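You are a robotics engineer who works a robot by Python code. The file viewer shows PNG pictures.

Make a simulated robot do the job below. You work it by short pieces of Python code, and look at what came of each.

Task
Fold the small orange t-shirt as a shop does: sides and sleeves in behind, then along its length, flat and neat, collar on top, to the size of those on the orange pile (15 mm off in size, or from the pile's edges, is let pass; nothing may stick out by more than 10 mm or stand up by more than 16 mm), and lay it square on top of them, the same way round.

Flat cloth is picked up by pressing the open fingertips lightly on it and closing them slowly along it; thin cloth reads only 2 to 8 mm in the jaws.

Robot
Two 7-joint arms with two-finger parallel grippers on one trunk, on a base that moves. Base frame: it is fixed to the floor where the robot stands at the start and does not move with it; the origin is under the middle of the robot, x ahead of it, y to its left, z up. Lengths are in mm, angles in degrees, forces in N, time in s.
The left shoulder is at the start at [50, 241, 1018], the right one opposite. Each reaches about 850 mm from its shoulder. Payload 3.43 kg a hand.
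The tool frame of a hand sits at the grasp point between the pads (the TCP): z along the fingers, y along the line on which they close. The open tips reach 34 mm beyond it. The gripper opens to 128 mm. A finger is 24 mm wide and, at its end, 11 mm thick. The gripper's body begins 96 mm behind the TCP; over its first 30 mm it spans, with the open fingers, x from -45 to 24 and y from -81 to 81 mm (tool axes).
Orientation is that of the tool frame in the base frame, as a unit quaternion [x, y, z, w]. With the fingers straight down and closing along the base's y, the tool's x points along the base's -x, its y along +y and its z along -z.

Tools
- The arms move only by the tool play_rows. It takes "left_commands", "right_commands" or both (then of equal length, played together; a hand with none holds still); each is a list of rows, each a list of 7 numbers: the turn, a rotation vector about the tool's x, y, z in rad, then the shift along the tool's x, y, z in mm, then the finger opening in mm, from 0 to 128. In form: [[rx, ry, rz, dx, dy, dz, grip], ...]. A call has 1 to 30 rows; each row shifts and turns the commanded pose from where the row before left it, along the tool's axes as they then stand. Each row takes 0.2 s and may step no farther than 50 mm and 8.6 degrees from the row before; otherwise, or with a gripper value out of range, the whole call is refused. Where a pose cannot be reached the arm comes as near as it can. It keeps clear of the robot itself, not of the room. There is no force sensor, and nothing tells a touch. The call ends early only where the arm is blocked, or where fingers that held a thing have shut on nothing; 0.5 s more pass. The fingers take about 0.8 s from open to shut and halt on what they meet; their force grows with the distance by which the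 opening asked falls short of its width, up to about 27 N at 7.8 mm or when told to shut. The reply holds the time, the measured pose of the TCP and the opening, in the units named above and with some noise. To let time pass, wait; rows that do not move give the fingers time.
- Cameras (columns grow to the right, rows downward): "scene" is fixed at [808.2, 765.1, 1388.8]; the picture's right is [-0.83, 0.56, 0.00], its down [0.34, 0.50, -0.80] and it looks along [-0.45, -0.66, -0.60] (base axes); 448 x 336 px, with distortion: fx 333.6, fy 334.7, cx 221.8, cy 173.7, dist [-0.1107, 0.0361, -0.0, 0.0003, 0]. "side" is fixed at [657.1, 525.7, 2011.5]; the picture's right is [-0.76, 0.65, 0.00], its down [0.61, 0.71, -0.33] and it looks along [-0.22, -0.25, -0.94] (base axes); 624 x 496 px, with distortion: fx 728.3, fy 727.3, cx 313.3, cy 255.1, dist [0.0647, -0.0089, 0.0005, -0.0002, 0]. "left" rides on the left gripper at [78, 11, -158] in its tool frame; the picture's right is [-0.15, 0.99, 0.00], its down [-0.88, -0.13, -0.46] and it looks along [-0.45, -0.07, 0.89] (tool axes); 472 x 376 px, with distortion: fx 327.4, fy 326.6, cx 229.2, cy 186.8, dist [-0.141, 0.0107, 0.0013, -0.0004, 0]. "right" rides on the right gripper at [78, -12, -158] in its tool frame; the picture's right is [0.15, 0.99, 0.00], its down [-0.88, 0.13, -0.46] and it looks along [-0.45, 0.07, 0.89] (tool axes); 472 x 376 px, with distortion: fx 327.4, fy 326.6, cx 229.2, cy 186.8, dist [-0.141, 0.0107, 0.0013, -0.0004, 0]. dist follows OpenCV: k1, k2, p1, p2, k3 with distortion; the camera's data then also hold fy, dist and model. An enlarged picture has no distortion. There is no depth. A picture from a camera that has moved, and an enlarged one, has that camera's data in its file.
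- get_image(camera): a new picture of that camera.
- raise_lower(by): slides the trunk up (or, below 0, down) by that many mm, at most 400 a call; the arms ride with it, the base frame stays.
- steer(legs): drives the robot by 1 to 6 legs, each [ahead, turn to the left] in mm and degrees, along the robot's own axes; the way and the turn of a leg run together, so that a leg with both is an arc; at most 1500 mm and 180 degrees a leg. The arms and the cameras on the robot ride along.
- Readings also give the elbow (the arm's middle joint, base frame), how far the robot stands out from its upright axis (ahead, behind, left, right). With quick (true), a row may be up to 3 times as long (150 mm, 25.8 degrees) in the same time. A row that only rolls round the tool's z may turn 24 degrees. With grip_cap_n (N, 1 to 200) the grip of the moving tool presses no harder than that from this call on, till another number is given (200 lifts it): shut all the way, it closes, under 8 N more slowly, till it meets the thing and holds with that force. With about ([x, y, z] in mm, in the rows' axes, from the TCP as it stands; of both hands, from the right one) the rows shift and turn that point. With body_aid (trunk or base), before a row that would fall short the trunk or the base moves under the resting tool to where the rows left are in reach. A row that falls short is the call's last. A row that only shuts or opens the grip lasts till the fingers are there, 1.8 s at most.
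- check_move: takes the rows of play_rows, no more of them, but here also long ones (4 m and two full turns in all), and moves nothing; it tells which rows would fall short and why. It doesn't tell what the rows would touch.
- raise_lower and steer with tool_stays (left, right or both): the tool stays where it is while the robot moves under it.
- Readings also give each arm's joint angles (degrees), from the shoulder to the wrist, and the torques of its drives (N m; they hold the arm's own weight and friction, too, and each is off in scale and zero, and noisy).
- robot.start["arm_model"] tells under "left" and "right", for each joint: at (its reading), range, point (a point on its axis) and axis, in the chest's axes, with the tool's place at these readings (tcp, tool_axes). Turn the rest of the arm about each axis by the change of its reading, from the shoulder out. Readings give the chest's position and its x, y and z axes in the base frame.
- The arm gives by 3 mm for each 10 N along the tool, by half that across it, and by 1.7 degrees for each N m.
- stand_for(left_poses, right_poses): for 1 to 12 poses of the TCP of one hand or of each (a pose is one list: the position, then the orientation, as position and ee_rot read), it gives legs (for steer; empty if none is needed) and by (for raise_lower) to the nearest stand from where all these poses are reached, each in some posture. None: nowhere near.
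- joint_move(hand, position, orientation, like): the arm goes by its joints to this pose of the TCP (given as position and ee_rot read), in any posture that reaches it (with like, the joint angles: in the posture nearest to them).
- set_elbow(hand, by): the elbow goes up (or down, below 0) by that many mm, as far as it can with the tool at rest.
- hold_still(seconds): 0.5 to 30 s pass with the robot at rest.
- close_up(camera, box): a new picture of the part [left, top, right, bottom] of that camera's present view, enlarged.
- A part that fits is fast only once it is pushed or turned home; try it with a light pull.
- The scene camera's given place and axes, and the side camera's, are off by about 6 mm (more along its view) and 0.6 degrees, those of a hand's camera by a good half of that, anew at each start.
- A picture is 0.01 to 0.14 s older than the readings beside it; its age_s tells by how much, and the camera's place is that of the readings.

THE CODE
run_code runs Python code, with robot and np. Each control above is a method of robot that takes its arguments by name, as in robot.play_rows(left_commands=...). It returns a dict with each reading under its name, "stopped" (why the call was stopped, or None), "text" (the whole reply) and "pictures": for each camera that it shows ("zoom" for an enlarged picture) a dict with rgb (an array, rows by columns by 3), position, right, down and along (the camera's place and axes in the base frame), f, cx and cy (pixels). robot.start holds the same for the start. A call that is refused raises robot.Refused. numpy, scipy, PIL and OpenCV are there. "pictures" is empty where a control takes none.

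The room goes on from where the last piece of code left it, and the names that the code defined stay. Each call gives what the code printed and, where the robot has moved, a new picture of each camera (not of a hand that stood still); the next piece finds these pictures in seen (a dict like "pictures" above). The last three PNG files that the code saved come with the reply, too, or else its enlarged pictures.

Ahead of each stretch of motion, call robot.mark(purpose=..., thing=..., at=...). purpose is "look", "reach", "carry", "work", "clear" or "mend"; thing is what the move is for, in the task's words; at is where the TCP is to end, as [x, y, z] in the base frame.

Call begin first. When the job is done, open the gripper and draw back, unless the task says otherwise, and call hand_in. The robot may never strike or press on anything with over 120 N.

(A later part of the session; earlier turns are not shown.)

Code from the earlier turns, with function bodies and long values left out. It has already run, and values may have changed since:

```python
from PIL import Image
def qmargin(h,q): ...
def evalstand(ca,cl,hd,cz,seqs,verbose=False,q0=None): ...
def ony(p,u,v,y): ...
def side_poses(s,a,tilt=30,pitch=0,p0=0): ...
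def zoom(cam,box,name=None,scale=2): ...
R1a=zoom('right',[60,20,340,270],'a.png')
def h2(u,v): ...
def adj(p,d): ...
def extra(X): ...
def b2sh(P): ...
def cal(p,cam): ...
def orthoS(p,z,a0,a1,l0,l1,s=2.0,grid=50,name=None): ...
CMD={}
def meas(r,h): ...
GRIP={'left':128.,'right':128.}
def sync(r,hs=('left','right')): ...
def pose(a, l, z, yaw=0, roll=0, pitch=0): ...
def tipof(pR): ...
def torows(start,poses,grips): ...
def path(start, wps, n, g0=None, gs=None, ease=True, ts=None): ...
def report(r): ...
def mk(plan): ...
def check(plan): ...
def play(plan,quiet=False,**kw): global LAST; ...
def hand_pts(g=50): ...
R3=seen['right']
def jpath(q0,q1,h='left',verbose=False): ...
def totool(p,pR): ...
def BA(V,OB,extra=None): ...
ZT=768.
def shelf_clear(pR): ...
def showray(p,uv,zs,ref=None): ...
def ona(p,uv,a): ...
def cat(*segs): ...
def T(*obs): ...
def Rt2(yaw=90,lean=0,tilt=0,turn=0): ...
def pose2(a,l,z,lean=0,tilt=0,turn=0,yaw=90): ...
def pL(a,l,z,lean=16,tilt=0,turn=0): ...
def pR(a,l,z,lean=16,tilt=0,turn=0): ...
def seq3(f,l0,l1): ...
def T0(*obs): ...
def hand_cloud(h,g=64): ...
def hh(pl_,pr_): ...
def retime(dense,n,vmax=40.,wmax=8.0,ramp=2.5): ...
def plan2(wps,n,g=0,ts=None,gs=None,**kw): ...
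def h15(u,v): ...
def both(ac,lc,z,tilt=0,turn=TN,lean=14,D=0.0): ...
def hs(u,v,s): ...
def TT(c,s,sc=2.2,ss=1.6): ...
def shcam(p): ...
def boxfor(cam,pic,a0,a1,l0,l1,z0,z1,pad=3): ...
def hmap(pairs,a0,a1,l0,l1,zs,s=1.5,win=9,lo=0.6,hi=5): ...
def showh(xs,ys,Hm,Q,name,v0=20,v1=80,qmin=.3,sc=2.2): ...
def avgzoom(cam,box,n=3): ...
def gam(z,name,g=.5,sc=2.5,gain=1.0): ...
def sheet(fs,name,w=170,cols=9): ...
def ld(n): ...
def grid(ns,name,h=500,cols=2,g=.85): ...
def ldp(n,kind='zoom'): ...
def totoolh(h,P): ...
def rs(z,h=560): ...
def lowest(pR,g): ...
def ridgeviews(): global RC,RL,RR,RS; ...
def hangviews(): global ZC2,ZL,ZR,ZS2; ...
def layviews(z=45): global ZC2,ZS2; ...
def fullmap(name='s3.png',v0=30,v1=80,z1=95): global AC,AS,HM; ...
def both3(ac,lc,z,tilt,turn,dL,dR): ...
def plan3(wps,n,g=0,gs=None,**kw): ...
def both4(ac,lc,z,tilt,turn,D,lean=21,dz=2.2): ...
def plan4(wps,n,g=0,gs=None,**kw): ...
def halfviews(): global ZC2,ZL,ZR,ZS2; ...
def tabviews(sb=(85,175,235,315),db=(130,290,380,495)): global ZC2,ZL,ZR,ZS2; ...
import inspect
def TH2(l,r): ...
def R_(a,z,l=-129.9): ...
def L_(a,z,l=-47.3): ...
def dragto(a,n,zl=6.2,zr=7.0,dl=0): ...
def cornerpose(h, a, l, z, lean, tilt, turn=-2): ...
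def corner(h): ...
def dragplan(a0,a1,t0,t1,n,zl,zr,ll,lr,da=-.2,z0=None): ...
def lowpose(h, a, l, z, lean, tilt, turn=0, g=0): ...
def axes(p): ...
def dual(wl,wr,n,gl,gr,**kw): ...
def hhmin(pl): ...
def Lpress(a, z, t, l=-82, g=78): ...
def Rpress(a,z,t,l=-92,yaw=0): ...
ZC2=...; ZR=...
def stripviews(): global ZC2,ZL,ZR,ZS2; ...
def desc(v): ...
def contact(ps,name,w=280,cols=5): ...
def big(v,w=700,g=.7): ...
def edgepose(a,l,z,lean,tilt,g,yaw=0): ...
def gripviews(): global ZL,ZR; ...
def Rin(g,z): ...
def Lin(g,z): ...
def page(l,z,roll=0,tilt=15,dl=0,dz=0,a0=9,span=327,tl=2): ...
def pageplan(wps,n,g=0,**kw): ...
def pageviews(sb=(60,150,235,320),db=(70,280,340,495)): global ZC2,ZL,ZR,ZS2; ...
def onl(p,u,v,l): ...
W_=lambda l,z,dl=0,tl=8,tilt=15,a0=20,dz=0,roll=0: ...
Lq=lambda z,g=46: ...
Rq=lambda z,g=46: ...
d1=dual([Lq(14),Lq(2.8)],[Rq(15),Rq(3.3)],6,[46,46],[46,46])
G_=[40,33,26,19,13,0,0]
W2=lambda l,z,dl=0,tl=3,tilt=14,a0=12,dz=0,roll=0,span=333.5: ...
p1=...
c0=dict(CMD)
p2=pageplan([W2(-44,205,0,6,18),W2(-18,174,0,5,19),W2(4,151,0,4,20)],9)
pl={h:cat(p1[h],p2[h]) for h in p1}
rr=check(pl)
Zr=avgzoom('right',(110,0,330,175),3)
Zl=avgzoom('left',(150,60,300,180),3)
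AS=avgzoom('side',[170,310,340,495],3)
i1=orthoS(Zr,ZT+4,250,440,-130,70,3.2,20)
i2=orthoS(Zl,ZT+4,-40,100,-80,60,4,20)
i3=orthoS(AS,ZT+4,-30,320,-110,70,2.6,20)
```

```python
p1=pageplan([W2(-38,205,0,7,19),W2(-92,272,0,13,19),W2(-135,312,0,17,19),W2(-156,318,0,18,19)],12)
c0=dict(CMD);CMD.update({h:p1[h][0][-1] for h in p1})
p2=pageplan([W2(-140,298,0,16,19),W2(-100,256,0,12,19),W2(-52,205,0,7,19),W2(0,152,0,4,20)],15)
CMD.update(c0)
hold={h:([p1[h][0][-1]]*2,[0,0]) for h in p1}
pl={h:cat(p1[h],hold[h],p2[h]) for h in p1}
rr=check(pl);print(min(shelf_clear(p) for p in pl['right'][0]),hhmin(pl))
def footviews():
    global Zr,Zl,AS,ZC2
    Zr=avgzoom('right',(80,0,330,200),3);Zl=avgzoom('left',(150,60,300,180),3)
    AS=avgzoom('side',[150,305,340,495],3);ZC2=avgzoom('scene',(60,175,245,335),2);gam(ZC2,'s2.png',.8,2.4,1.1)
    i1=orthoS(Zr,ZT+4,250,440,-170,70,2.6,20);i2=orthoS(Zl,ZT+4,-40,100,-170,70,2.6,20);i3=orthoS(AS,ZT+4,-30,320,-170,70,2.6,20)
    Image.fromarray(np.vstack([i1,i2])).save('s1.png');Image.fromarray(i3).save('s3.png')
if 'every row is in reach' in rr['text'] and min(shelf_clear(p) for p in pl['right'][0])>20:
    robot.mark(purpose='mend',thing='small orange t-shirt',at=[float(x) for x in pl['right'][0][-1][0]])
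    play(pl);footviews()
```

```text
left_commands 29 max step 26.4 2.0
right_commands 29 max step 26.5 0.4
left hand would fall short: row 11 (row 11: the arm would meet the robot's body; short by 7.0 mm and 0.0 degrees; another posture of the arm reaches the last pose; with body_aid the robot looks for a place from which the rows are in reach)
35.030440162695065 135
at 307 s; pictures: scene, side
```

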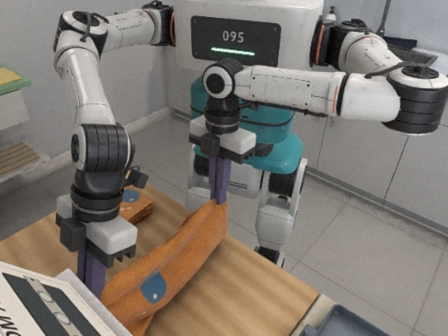

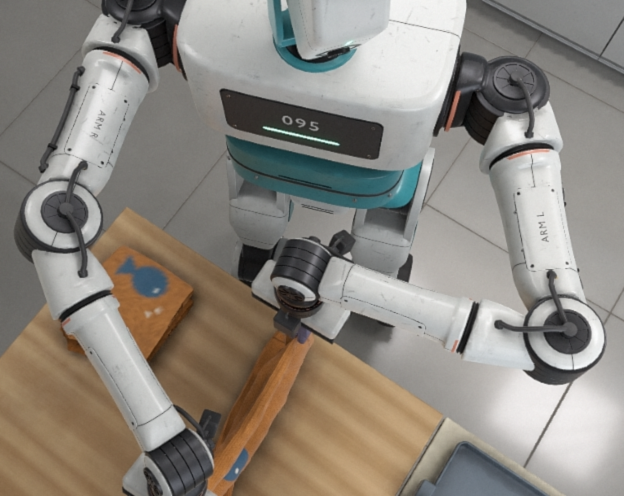

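```python
def mkplan(tl,da):
    p1=pageplan([W2(-38,205,0,5,19),W2(-92,272,0,tl-2,19,12+da*.6),W2(-135,312,0,tl,19,12+da),W2(-156,318,0,tl,19,12+da)],12)
    c0=dict(CMD);CMD.update({h:p1[h][0][-1] for h in p1})
    p2=pageplan([W2(-140,298,0,tl,19,12+da*.5),W2(-100,256,0,tl-2,19),W2(-52,205,0,5,19),W2(0,152,0,4,20)],15)
    CMD.update(c0)
    hold={h:([p1[h][0][-1]]*2,[0,0]) for h in p1}
    return {h:cat(p1[h],hold[h],p2[h]) for h in p1}
for tl,da in [(9,0),(12,0),(9,8),(12,8)]:
    pl=mkplan(tl,da);rr=check(pl)
    if 'every row is in reach' in rr['text']:break
print(tl,da,min(shelf_clear(p) for p in pl['right'][0]),hhmin(pl))
if 'every row is in reach' in rr['text'] and min(shelf_clear(p) for p in pl['right'][0])>20:
    robot.mark(purpose='mend',thing='small orange t-shirt',at=[float(x) for x in pl['right'][0][-1][0]])
    play(pl);footviews()
```

```text
left_commands 29 max step 26.4 1.1
right_commands 29 max step 26.5 0.4
every row is in reach
9 0 35.030440162695065 135
left tip [ 13.   -0.2 150.4] err [ 1.1 -0.5 -1.6] rot [ 0.4  0.2 -0.3] gap 4.4 q [ 94.  22. -96. 121. -93.  84. -99.] tq [10.4, 0.65, 9.0, 0.89, -0.1, 0.06, 0.06]
right tip [345.9  -2.5 150.9] err [ 0.4 -2.6 -1. ] rot [ 0.1  0.  -0.1] gap 4.7 q [ 100.    2. -116.   55.  -86.   67. -110.] tq [17.59, 0.67, 4.34, -2.59, -0.36, -0.1, 0.06]
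clock 313.1 stopped None chest [257.6, 83.8, 1199.2] [256.7, 82.7, 35.1]
at 314 s; pictures: scene, right, left, side, s2.png, s1.png, s3.png
```

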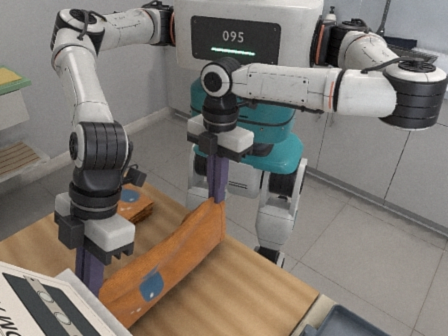

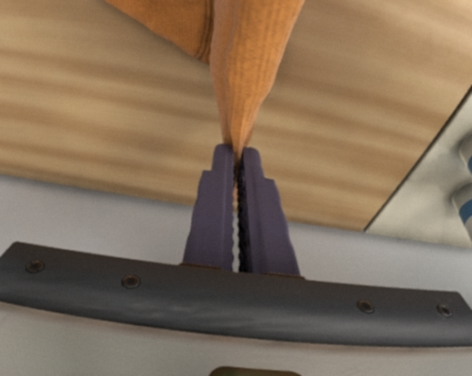

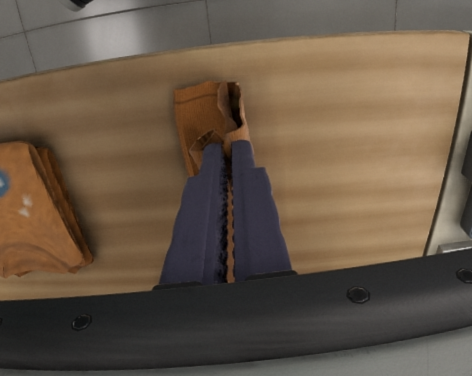

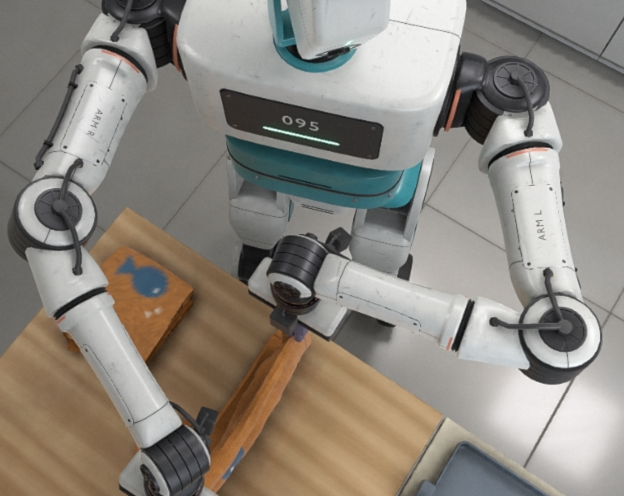

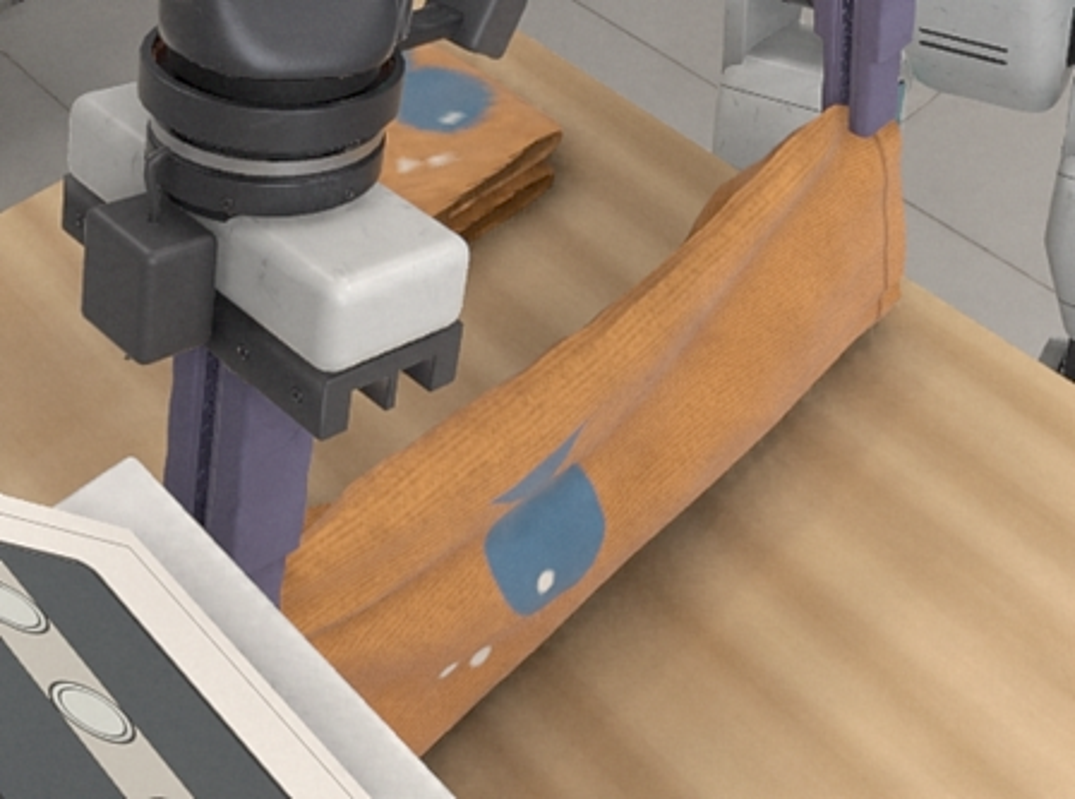

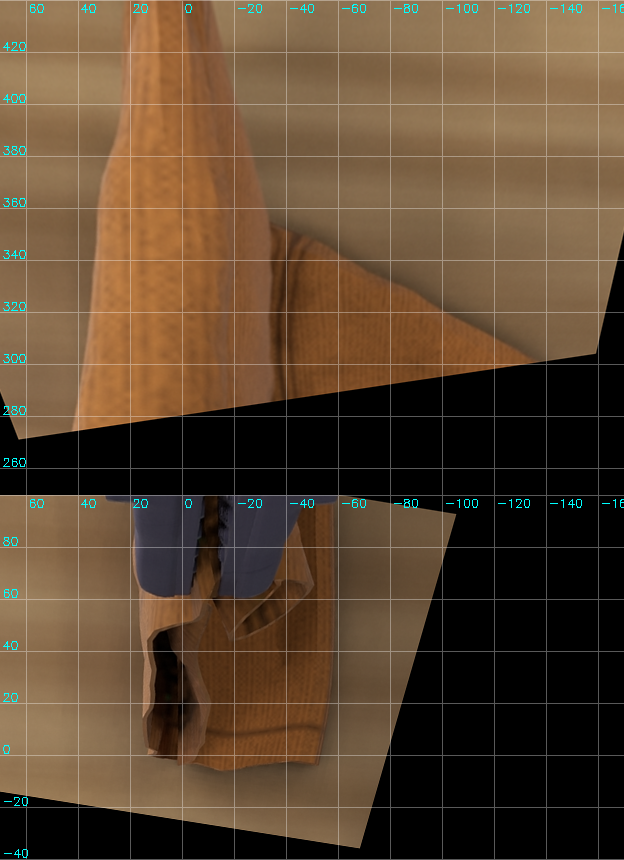

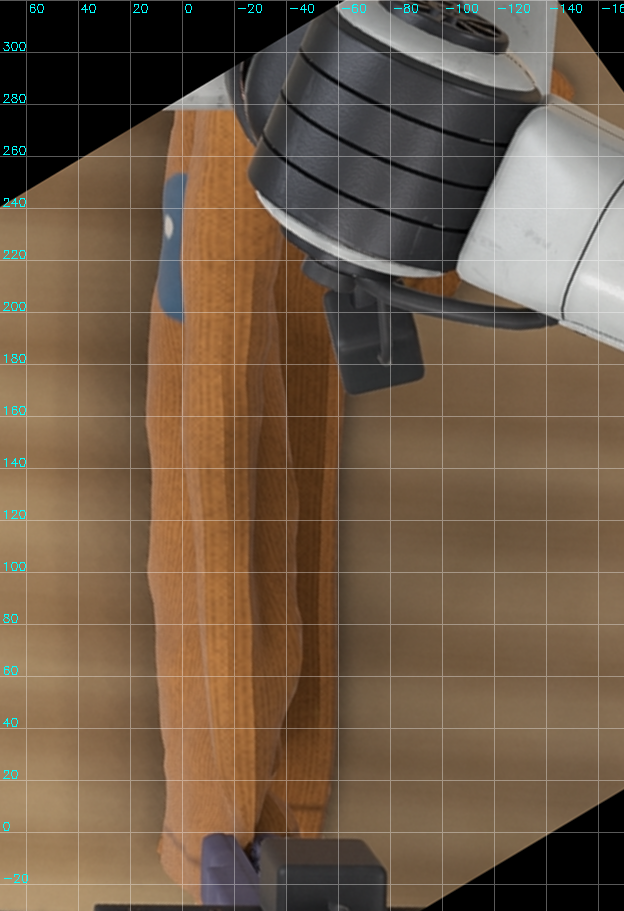

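```python
def calp(p,cam):
    try:return cal(p,cam)
    except Exception as e:print(e);return p
Image.fromarray(orthoS(calp(R3,'right'),ZT+3,200,420,-260,80,3.4,20)).save('s1.png')
Image.fromarray(orthoS(calp(R1a,'right'),ZT+3,-20,420,-260,260,2.0,20)).save('s2.png')
```

```text
at 314 s; pictures: s1.png, s2.png
```

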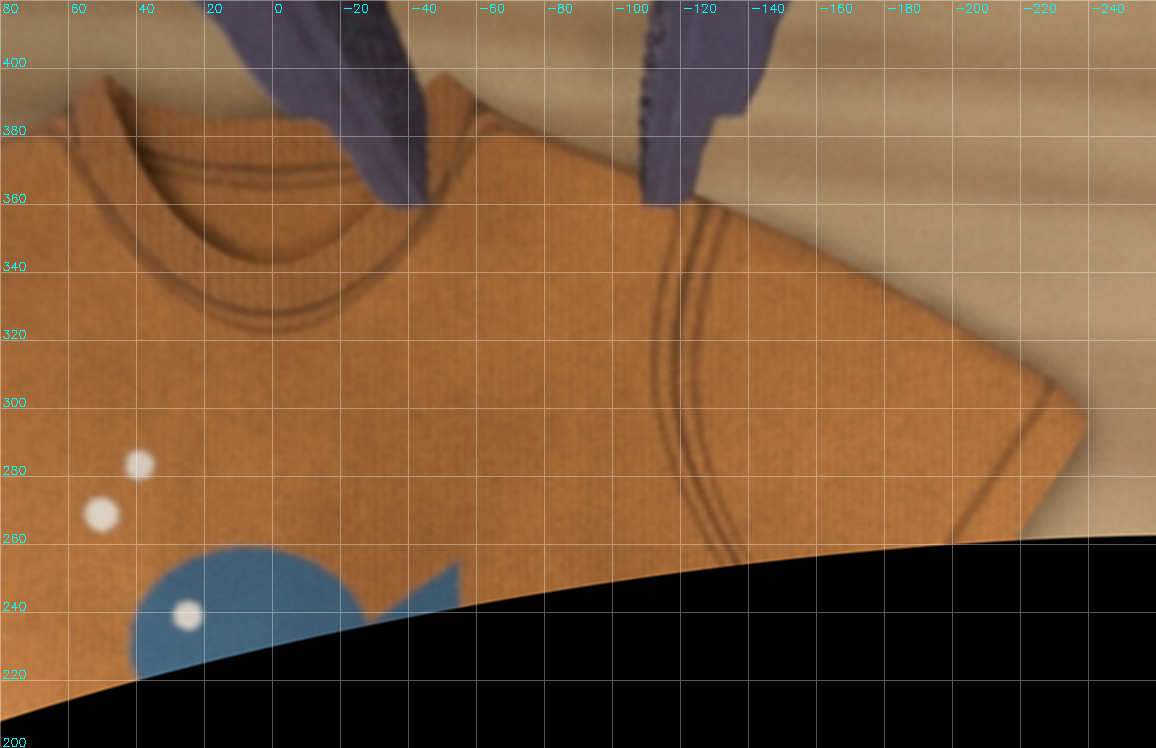

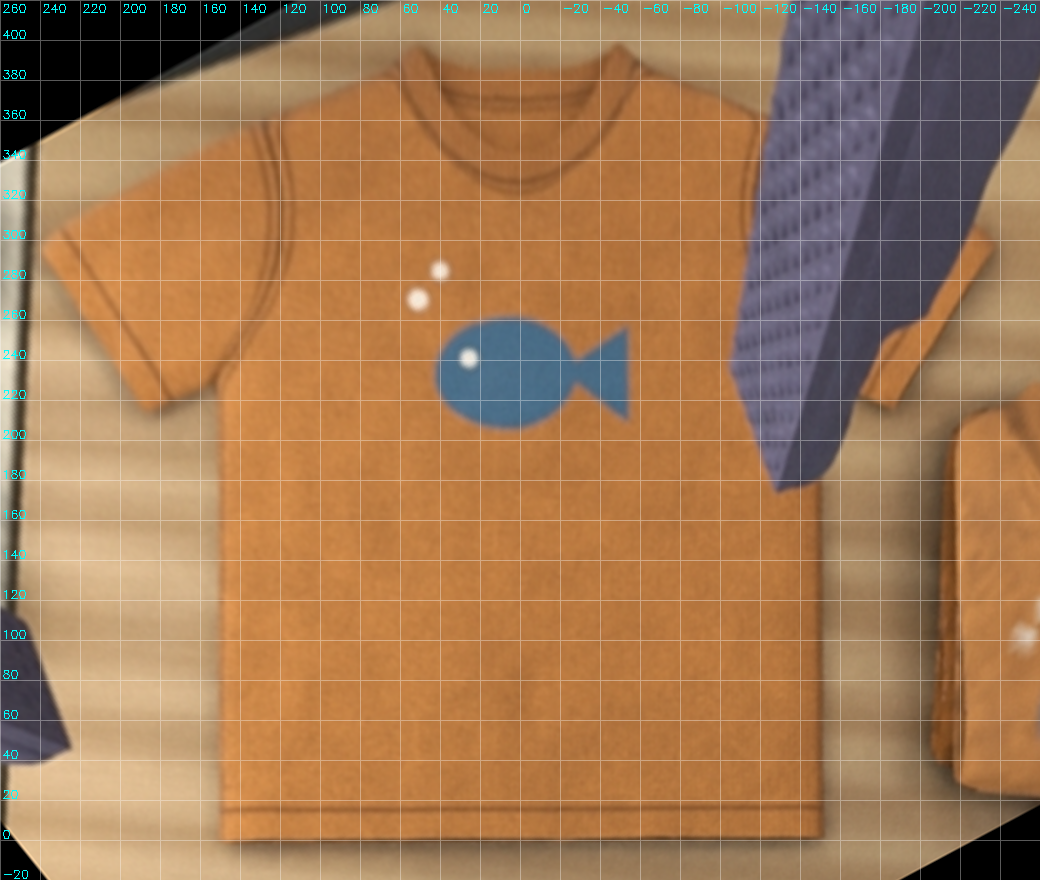

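```python
pl=pageplan([W2(3,134,0,4,20),W2(-30,124,0,4,18),W2(-73,82,0,3,15),W2(-90,54,0,2,13,roll=5),W2(-124,32,0,1,12,roll=14),W2(-146,17,0,0,11,roll=22,dz=1)],21)
rr=check(pl);print(min(shelf_clear(p) for p in pl['right'][0]),hhmin(pl))
if 'every row is in reach' in rr['text'] and min(shelf_clear(p) for p in pl['right'][0])>20:
    robot.mark(purpose='mend',thing='small orange t-shirt',at=[float(x) for x in pl['right'][0][-1][0]])
    play(pl);pageviews((60,175,245,335),(70,280,370,495))
```

```text
left_commands 21 max step 13.5 2.7
right_commands 21 max step 13.4 2.7
left hand would fall short: row 17, 18, 19, 20 (row 17: the arm would meet the robot's body; short by 7.0 mm and 2.0 degrees; no clear posture reaches the last pose from here; it does with the tool turned by [-14.0, -5.0, 0.0] degrees about the base axes; with body_aid the robot looks for a place from which the rows are in reach)
36.80265690091424 135
at 314 s; pictures: scene, side
```

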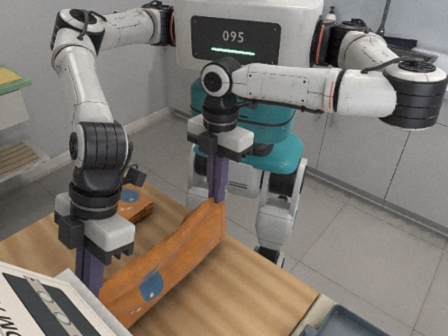

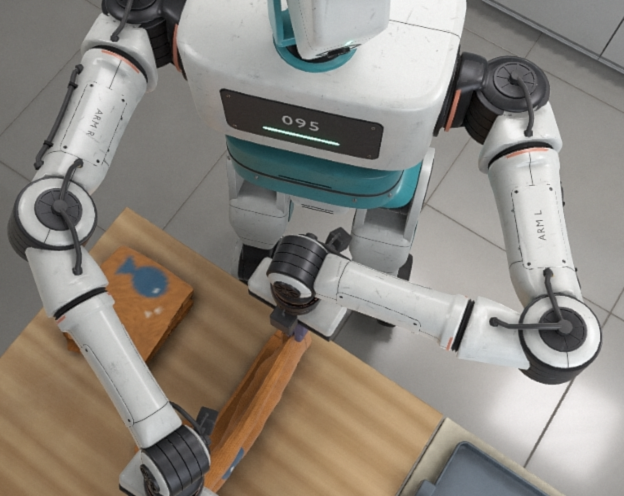

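```python
def page(l,z,roll=0,tilt=15,dl=0,dz=0,a0=9,span=327,tl=2,kl=1):
    return pose2(a0,l,z,roll*kl,tl,0,0),pose2(a0+span,l+dl,z+dz,roll,tilt,0,0)
for kl in (.35,0):
    pl=pageplan([dict(w,kl=kl) for w in [W2(3,134,0,4,20),W2(-30,124,0,4,18),W2(-73,82,0,3,15),W2(-90,54,0,2,13,roll=4),W2(-124,32,0,1,12,roll=11),W2(-146,15,0,0,11,roll=18,dz=3)]],21)
    rr=check(pl)
    if 'every row is in reach' in rr['text']:break
print(kl,min(shelf_clear(p) for p in pl['right'][0]),hhmin(pl))
if 'every row is in reach' in rr['text'] and min(shelf_clear(p) for p in pl['right'][0])>20:
    robot.mark(purpose='mend',thing='small orange t-shirt',at=[float(x) for x in pl['right'][0][-1][0]])
    play(pl);pageviews((60,175,245,335),(70,280,370,495))
```

```text
left_commands 21 max step 12.9 1.0
right_commands 21 max step 13.0 2.4
every row is in reach
0.35 36.80338524289274 135
left tip [  11.5 -145.5   13.2] err [-0.5  0.6 -1.8] rot [-0.1  0.1 -0.4] gap 4.4 q [  78.  -12. -107.   89. -102.   82.  -93.] tq [9.8, -1.49, 9.46, 2.14, -0.05, 0.06, 0.04]
right tip [ 346.5 -148.1   17. ] err [ 1.1 -2.1 -0.9] rot [-0.1  0.2 -0. ] gap 4.7 q [  85.   35. -114.   70.  -80.   43. -133.] tq [15.64, -0.09, 5.43, -1.34, 0.05, -0.24, 0.04]
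clock 318.4 stopped None chest [257.5, 83.8, 1197.9] [256.7, 82.7, 35.1]
at 321 s; pictures: scene, right, left, side, s1.png, s2.png, s3.png
```

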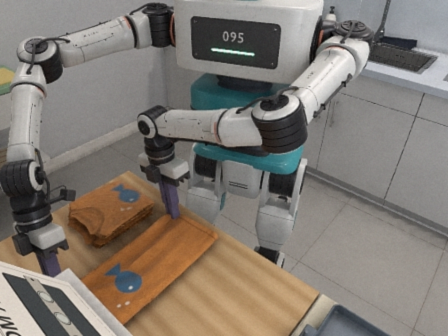

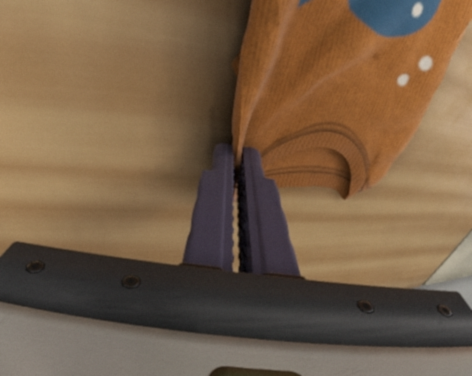

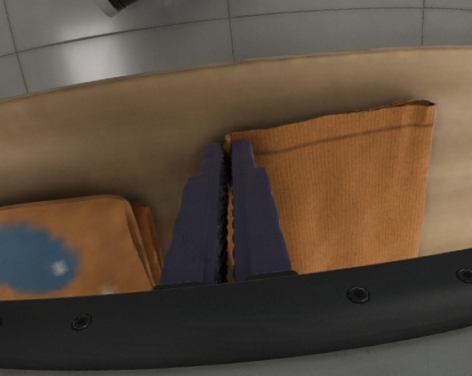

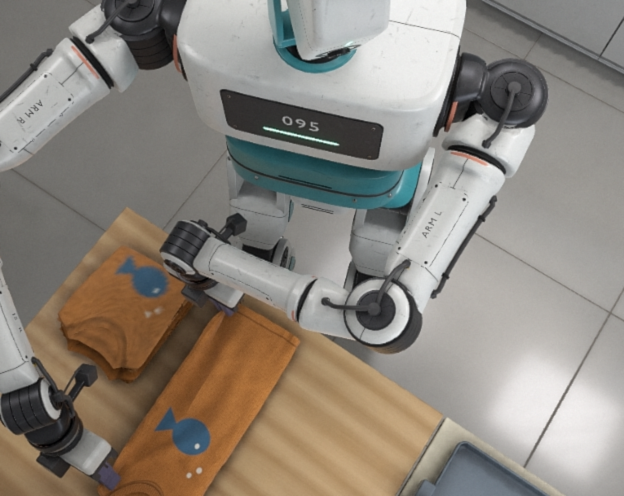

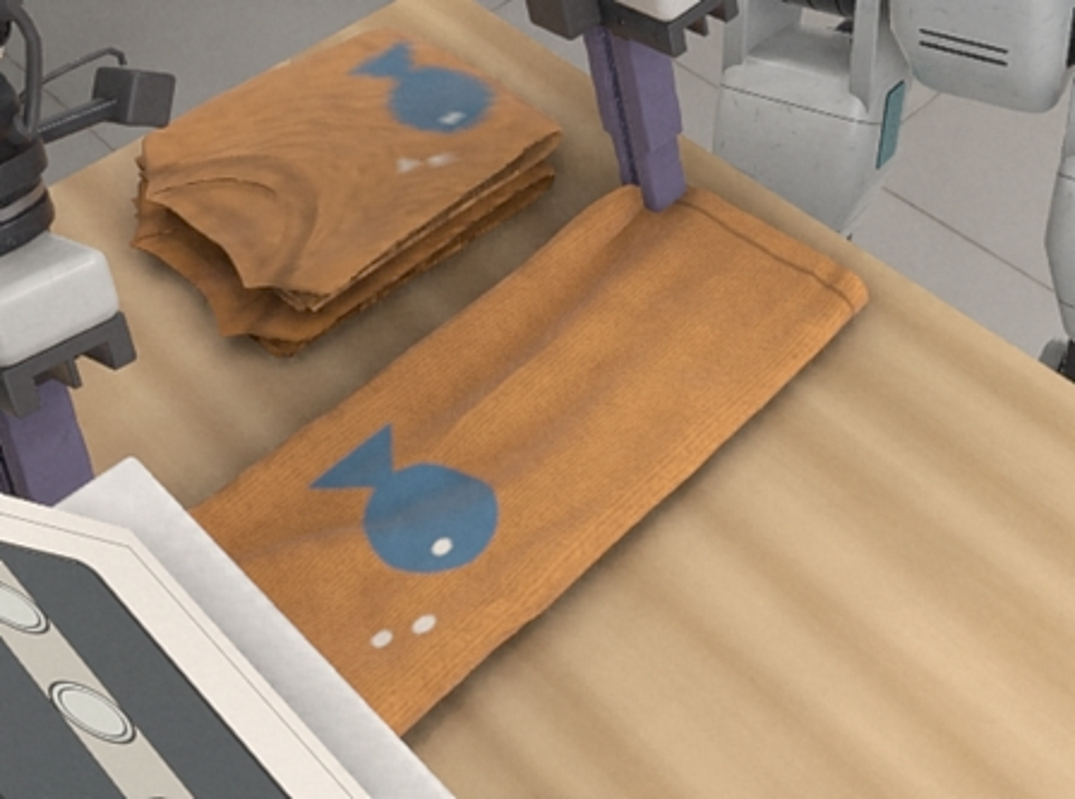

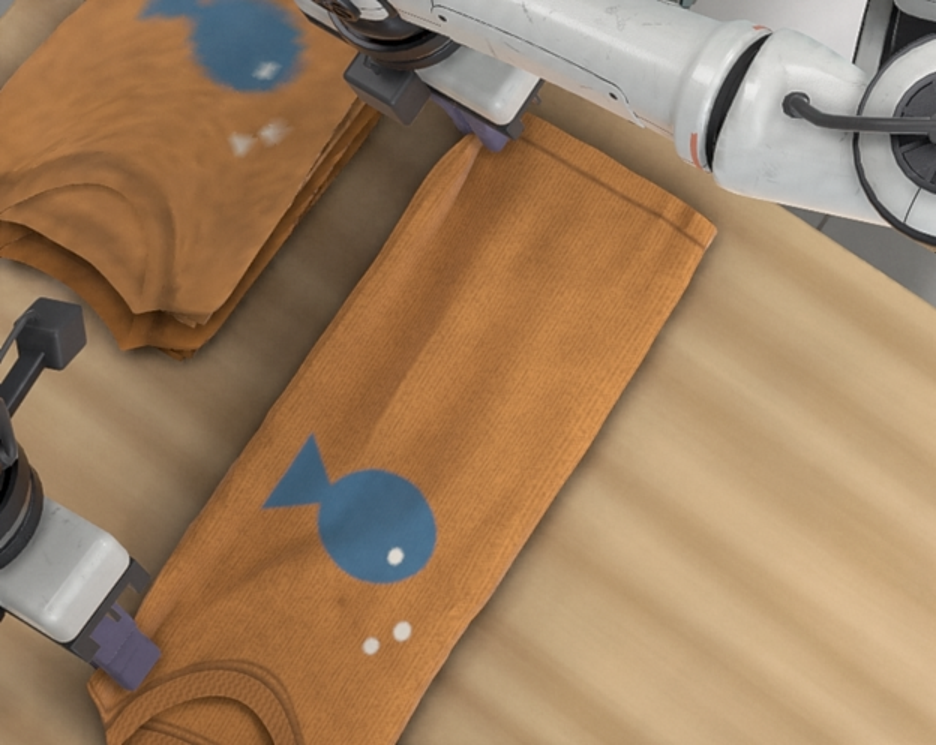

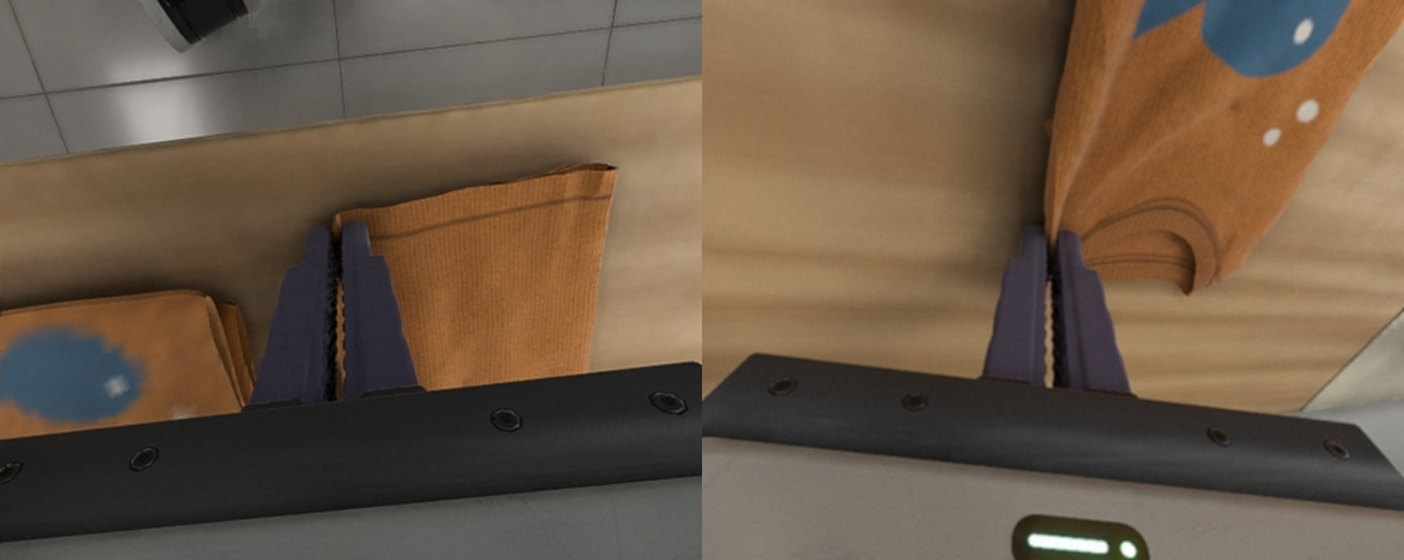

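```python
AS=avgzoom('side',[90,285,320,495],3)
Image.fromarray(orthoS(AS,ZT+9,-30,390,-200,30,2.3,20)).save('s1.png')
Image.fromarray(orthoS(ZR,ZT+8,230,410,-200,30,4,20)).save('s2.png')
Zr=avgzoom('right',(190,30,280,150),3);gam(Zr,'s3.png',.7,1.6,1.2)
```

```text
at 324 s; pictures: s1.png, s2.png, s3.png
```

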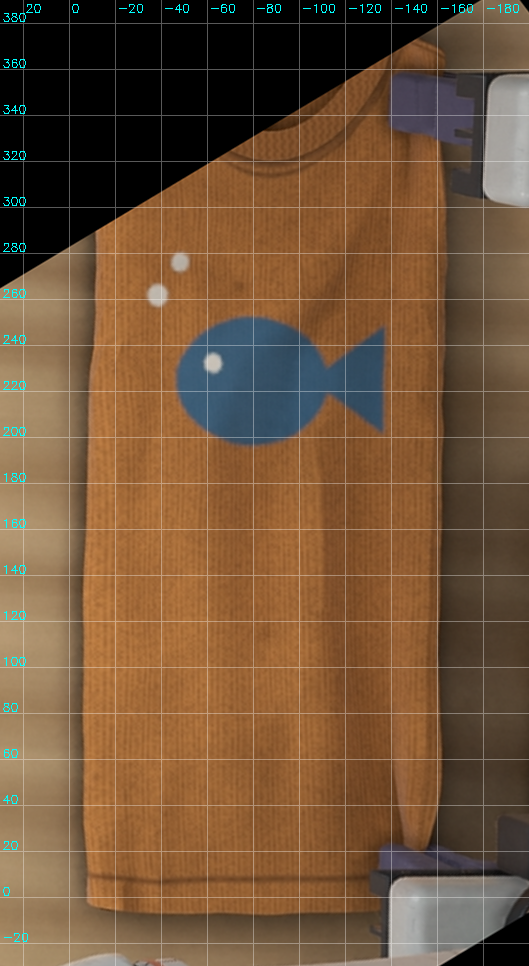

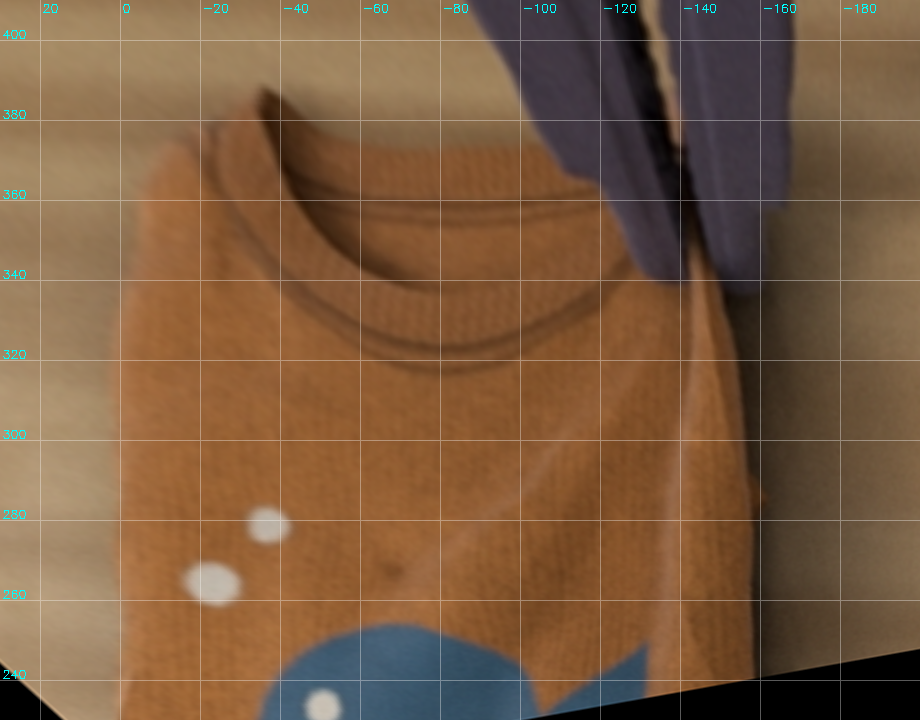

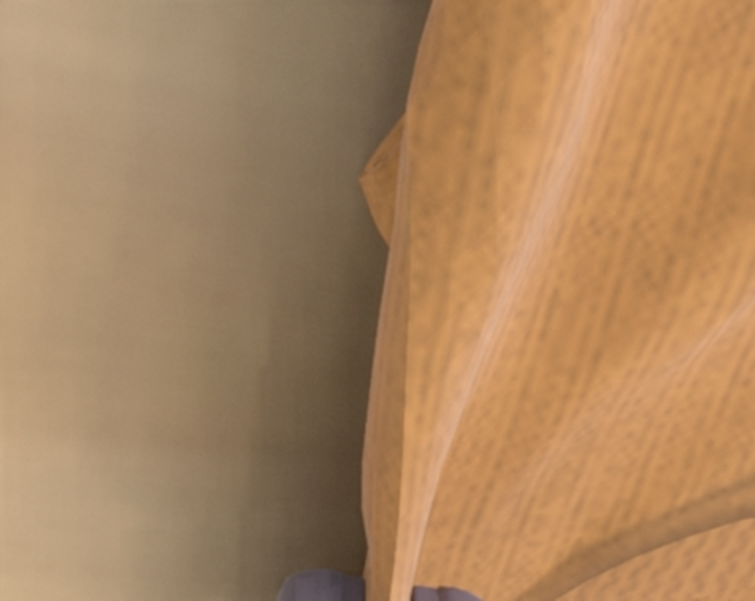

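```python
a1=dual([pose2(12,-158,17,6,0,0,0),pose2(12,-168,30,6,0,0,0)],[pose2(346,-160,21,18,11,0,0),pose2(345,-172,34,18,11,0,0)],5,[24,34],[26,38])
c0=dict(CMD);g0=dict(GRIP);CMD.update({h:a1[h][0][-1] for h in a1});GRIP.update({h:a1[h][1][-1] for h in a1})
hov=both4(181,-86,62,0,0,22.8,22,0)
a2=dual([pose2(16,-166,58,5,0,0,3),pose2(45,-70,92,-10,0,0,35),pose2(120,-20,88,-20,0,0,72),hov[0]],
        [pose2(342,-175,60,18,10,0,-3),pose2(305,-180,88,20,7,0,-35),pose2(230,-155,86,22,2,0,-72),hov[1]],20,[40,60,85,100],[44,62,85,100])
CMD.update(c0);GRIP.update(g0)
pl={h:cat(a1[h],a2[h]) for h in a1}
rr=check(pl);print(min(shelf_clear(p) for h in pl for p in pl[h][0]),hhmin(pl),hh(*hov))
print(evalstand(-357,-140,-4.8,1199,{'left':[hov[0],both4(181,-86,8,0,0,22.8,22,0)[0]],'right':[hov[1],both4(181,-86,8,0,0,22.8,22,0)[1]]}))
if 'every row is in reach' in rr['text'] and hhmin(pl)>=24:
    robot.mark(purpose='reach',thing='small orange t-shirt',at=[float(x) for x in pl['right'][0][-1][0]])
    play(pl);pageviews((60,175,245,335),(70,280,370,495))
```

```text
left_commands 25 max step 22.4 5.9
right_commands 25 max step 19.0 5.9
every row is in reach
118.41726116628521 36 36
{'left': (0, 485, 501, 23), 'right': (0, 548, 562, 25)}
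left tip [181.3 -56.   59.5] err [ 0.4 -0.2 -2.4] rot [ 0.3  0.1 -0.3] gap 100.5 q [ 74.  11. -87.  70. -88.  70. -51.] tq [14.44, -1.36, 9.6, 2.31, 0.17, -0.32, 0.0]
right tip [ 182.  -119.2   60.6] err [ 1.  -3.1 -1.4] rot [-0.  -0.1  0.2] gap 99.4 q [  99.   42. -125.  104.  -82.   39.  -19.] tq [12.38, -0.45, 5.99, -0.75, 0.21, -0.23, -0.04]
clock 329.5 stopped None chest [257.5, 83.9, 1200.1] [256.7, 82.7, 35.1]
at 330 s; pictures: scene, right, left, side, s1.png, s2.png, s3.png
```

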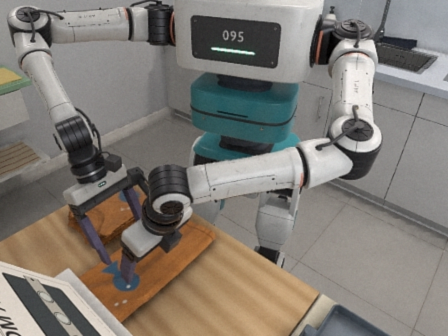

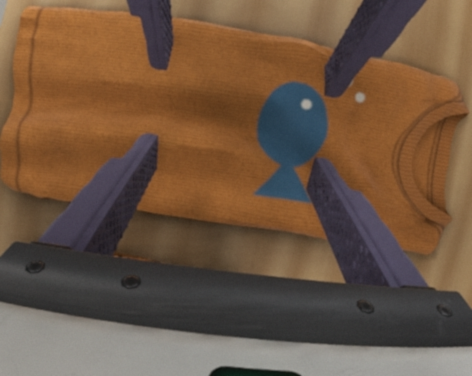

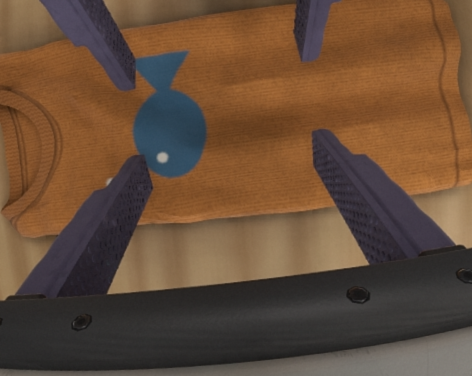

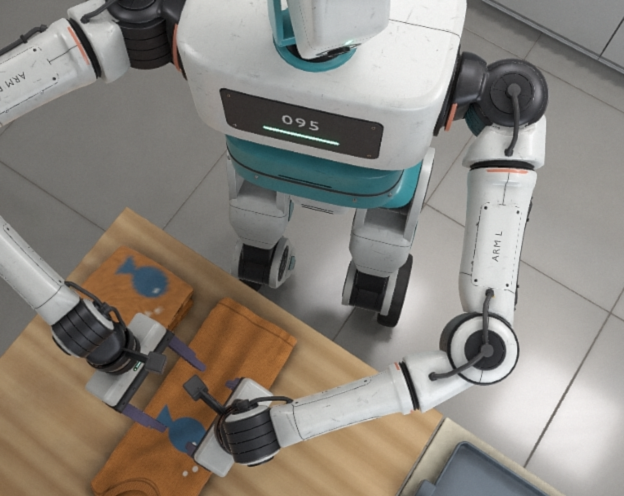

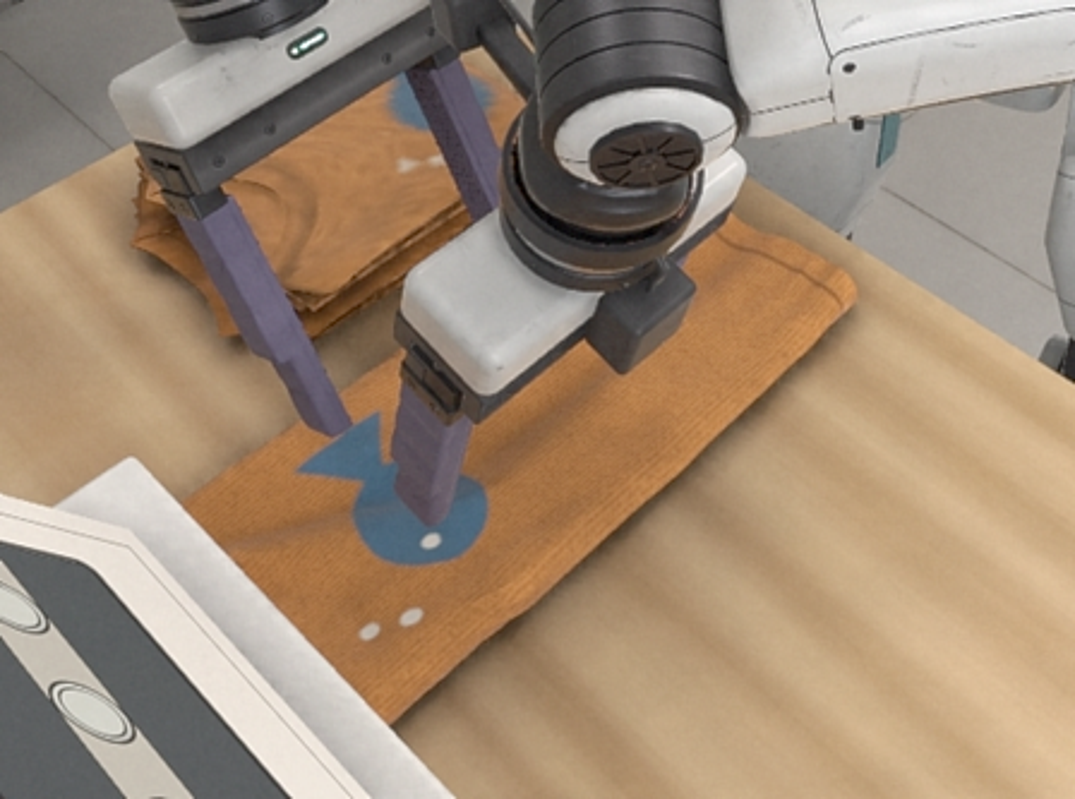

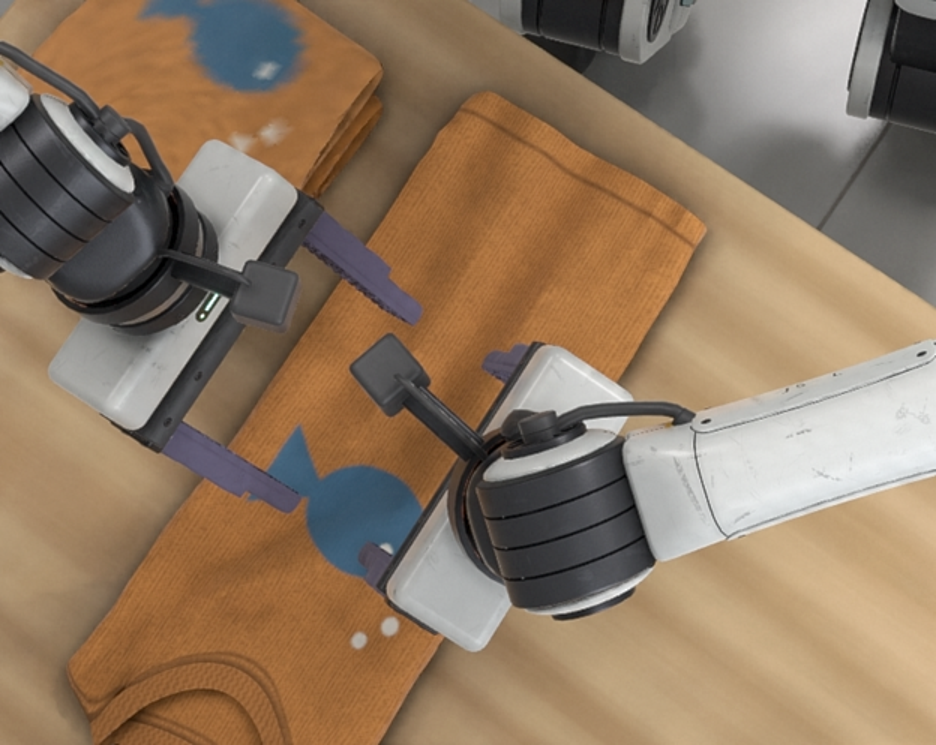

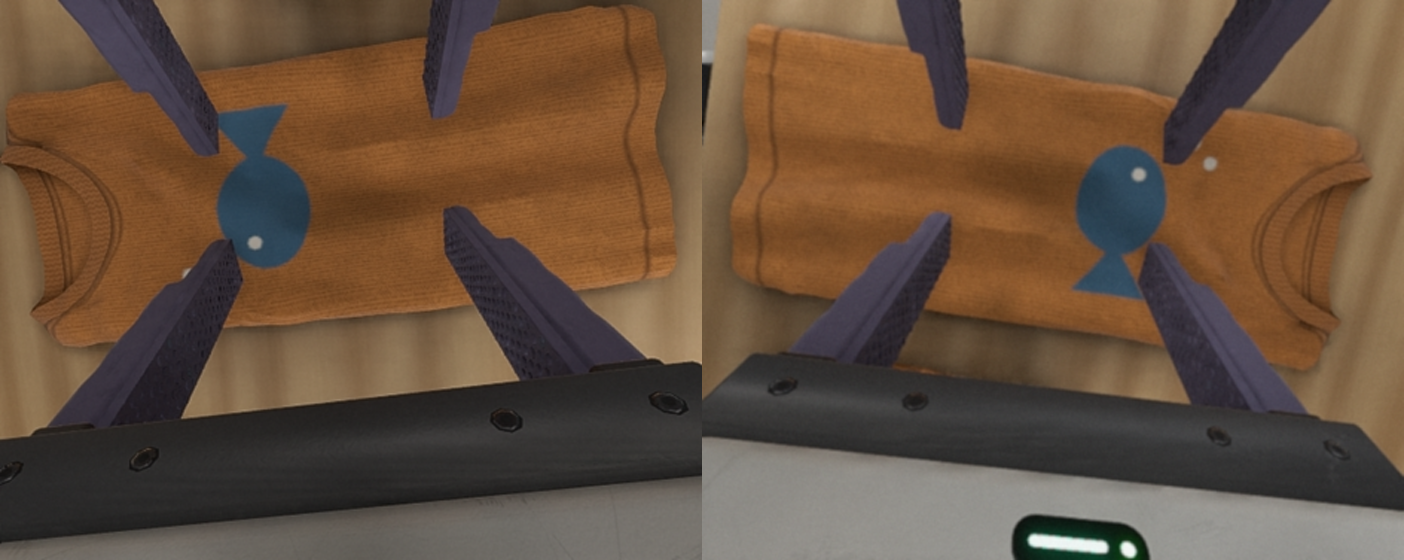

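```python
VL=avgzoom('left',[0,0,472,376],3);VR=avgzoom('right',[0,0,472,376],3)
AS=avgzoom('side',[90,285,320,495],3)
iL=orthoS(VL,ZT+10,-30,410,-200,20,2.1,20);iR=orthoS(VR,ZT+10,-30,410,-200,20,2.1,20);iS=orthoS(AS,ZT+9,-30,410,-200,20,2.1,20)
Image.fromarray(np.hstack([iL,iR,iS])).save('s1.png')
xs,ys,Hm,Q,_=hmap([(VL,VR)],-20,400,-190,0,np.arange(-3,35,.5),s=1.5,win=9)
showh(xs,ys,Hm,Q,'s2.png',0,30,.25,1.5)
```

```text
at 330 s; pictures: s1.png, s2.png
```

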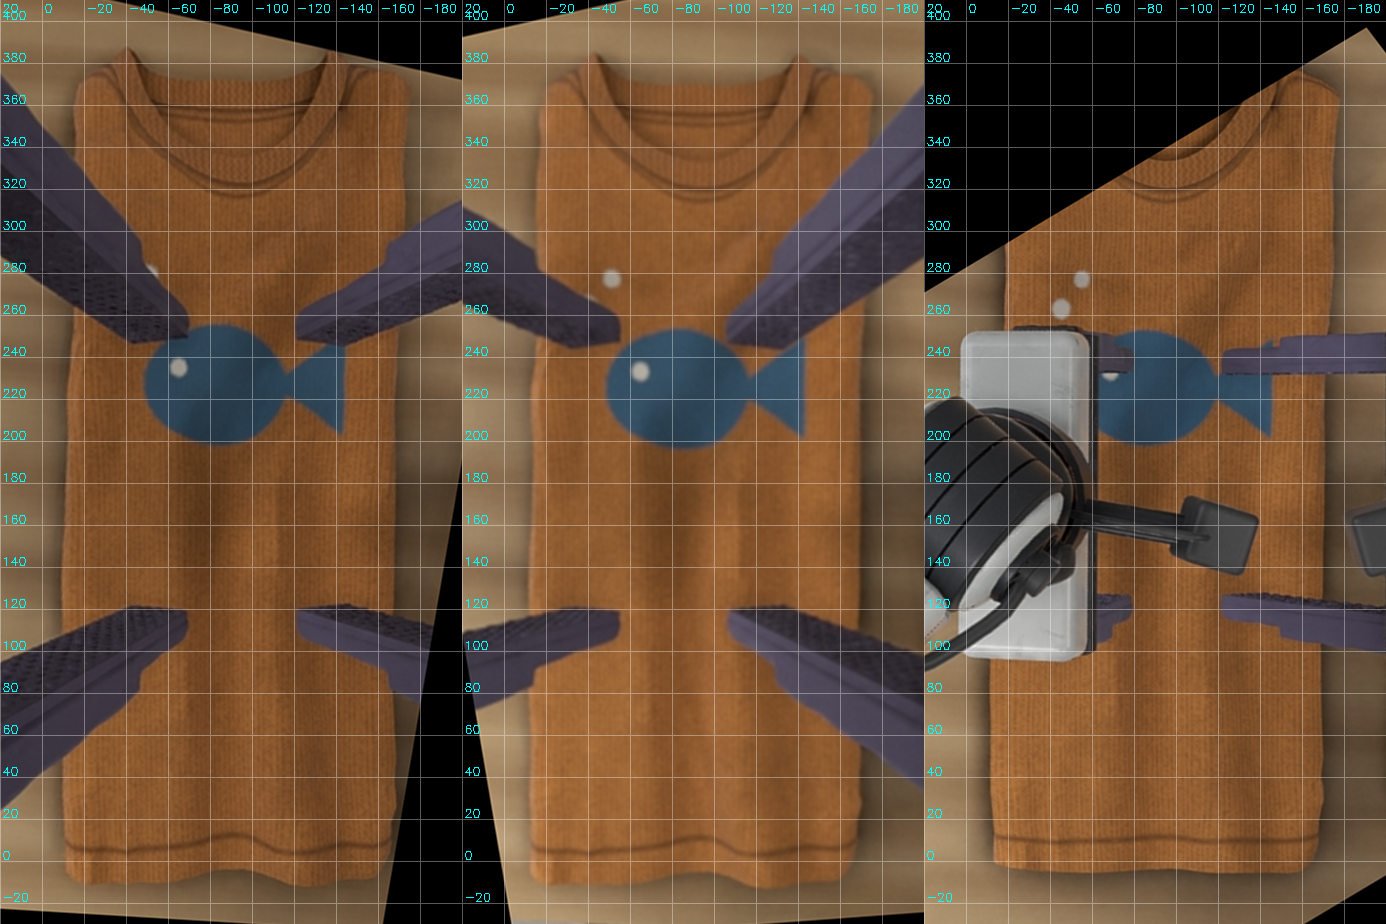

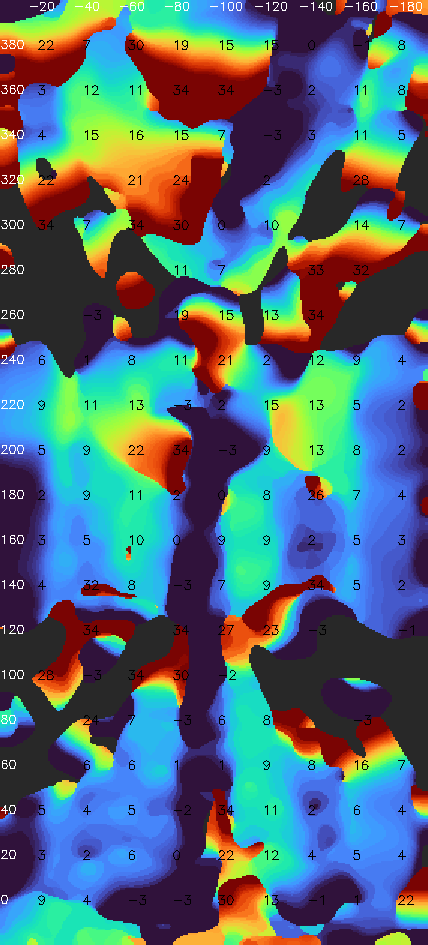

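```python
robot.mark(purpose='reach',thing='small orange t-shirt',at=[float(x) for x in CMD['right'][0]])
r=robot.steer(legs=[[-54,-21.6]],tool_stays='both');LAST=r
print(r['stopped']);report(r)
x,y,hd=r['robot x, y, heading'];B_=b2sh(np.array([x,y,0]));print(B_,hd-18.3);st=(B_[0],B_[1],hd-18.3,1199)
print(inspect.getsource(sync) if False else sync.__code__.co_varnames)
```

```text
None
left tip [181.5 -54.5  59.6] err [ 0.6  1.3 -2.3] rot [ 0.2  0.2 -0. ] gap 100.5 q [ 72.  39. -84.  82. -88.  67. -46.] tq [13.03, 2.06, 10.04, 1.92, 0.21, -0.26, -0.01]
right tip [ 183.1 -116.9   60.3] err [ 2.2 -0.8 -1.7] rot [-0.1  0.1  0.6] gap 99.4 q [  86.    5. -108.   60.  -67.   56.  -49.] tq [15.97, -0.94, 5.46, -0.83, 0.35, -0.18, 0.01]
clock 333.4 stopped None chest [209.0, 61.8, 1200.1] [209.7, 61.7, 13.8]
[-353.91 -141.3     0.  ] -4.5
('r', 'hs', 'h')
at 333 s; pictures: scene, side
```

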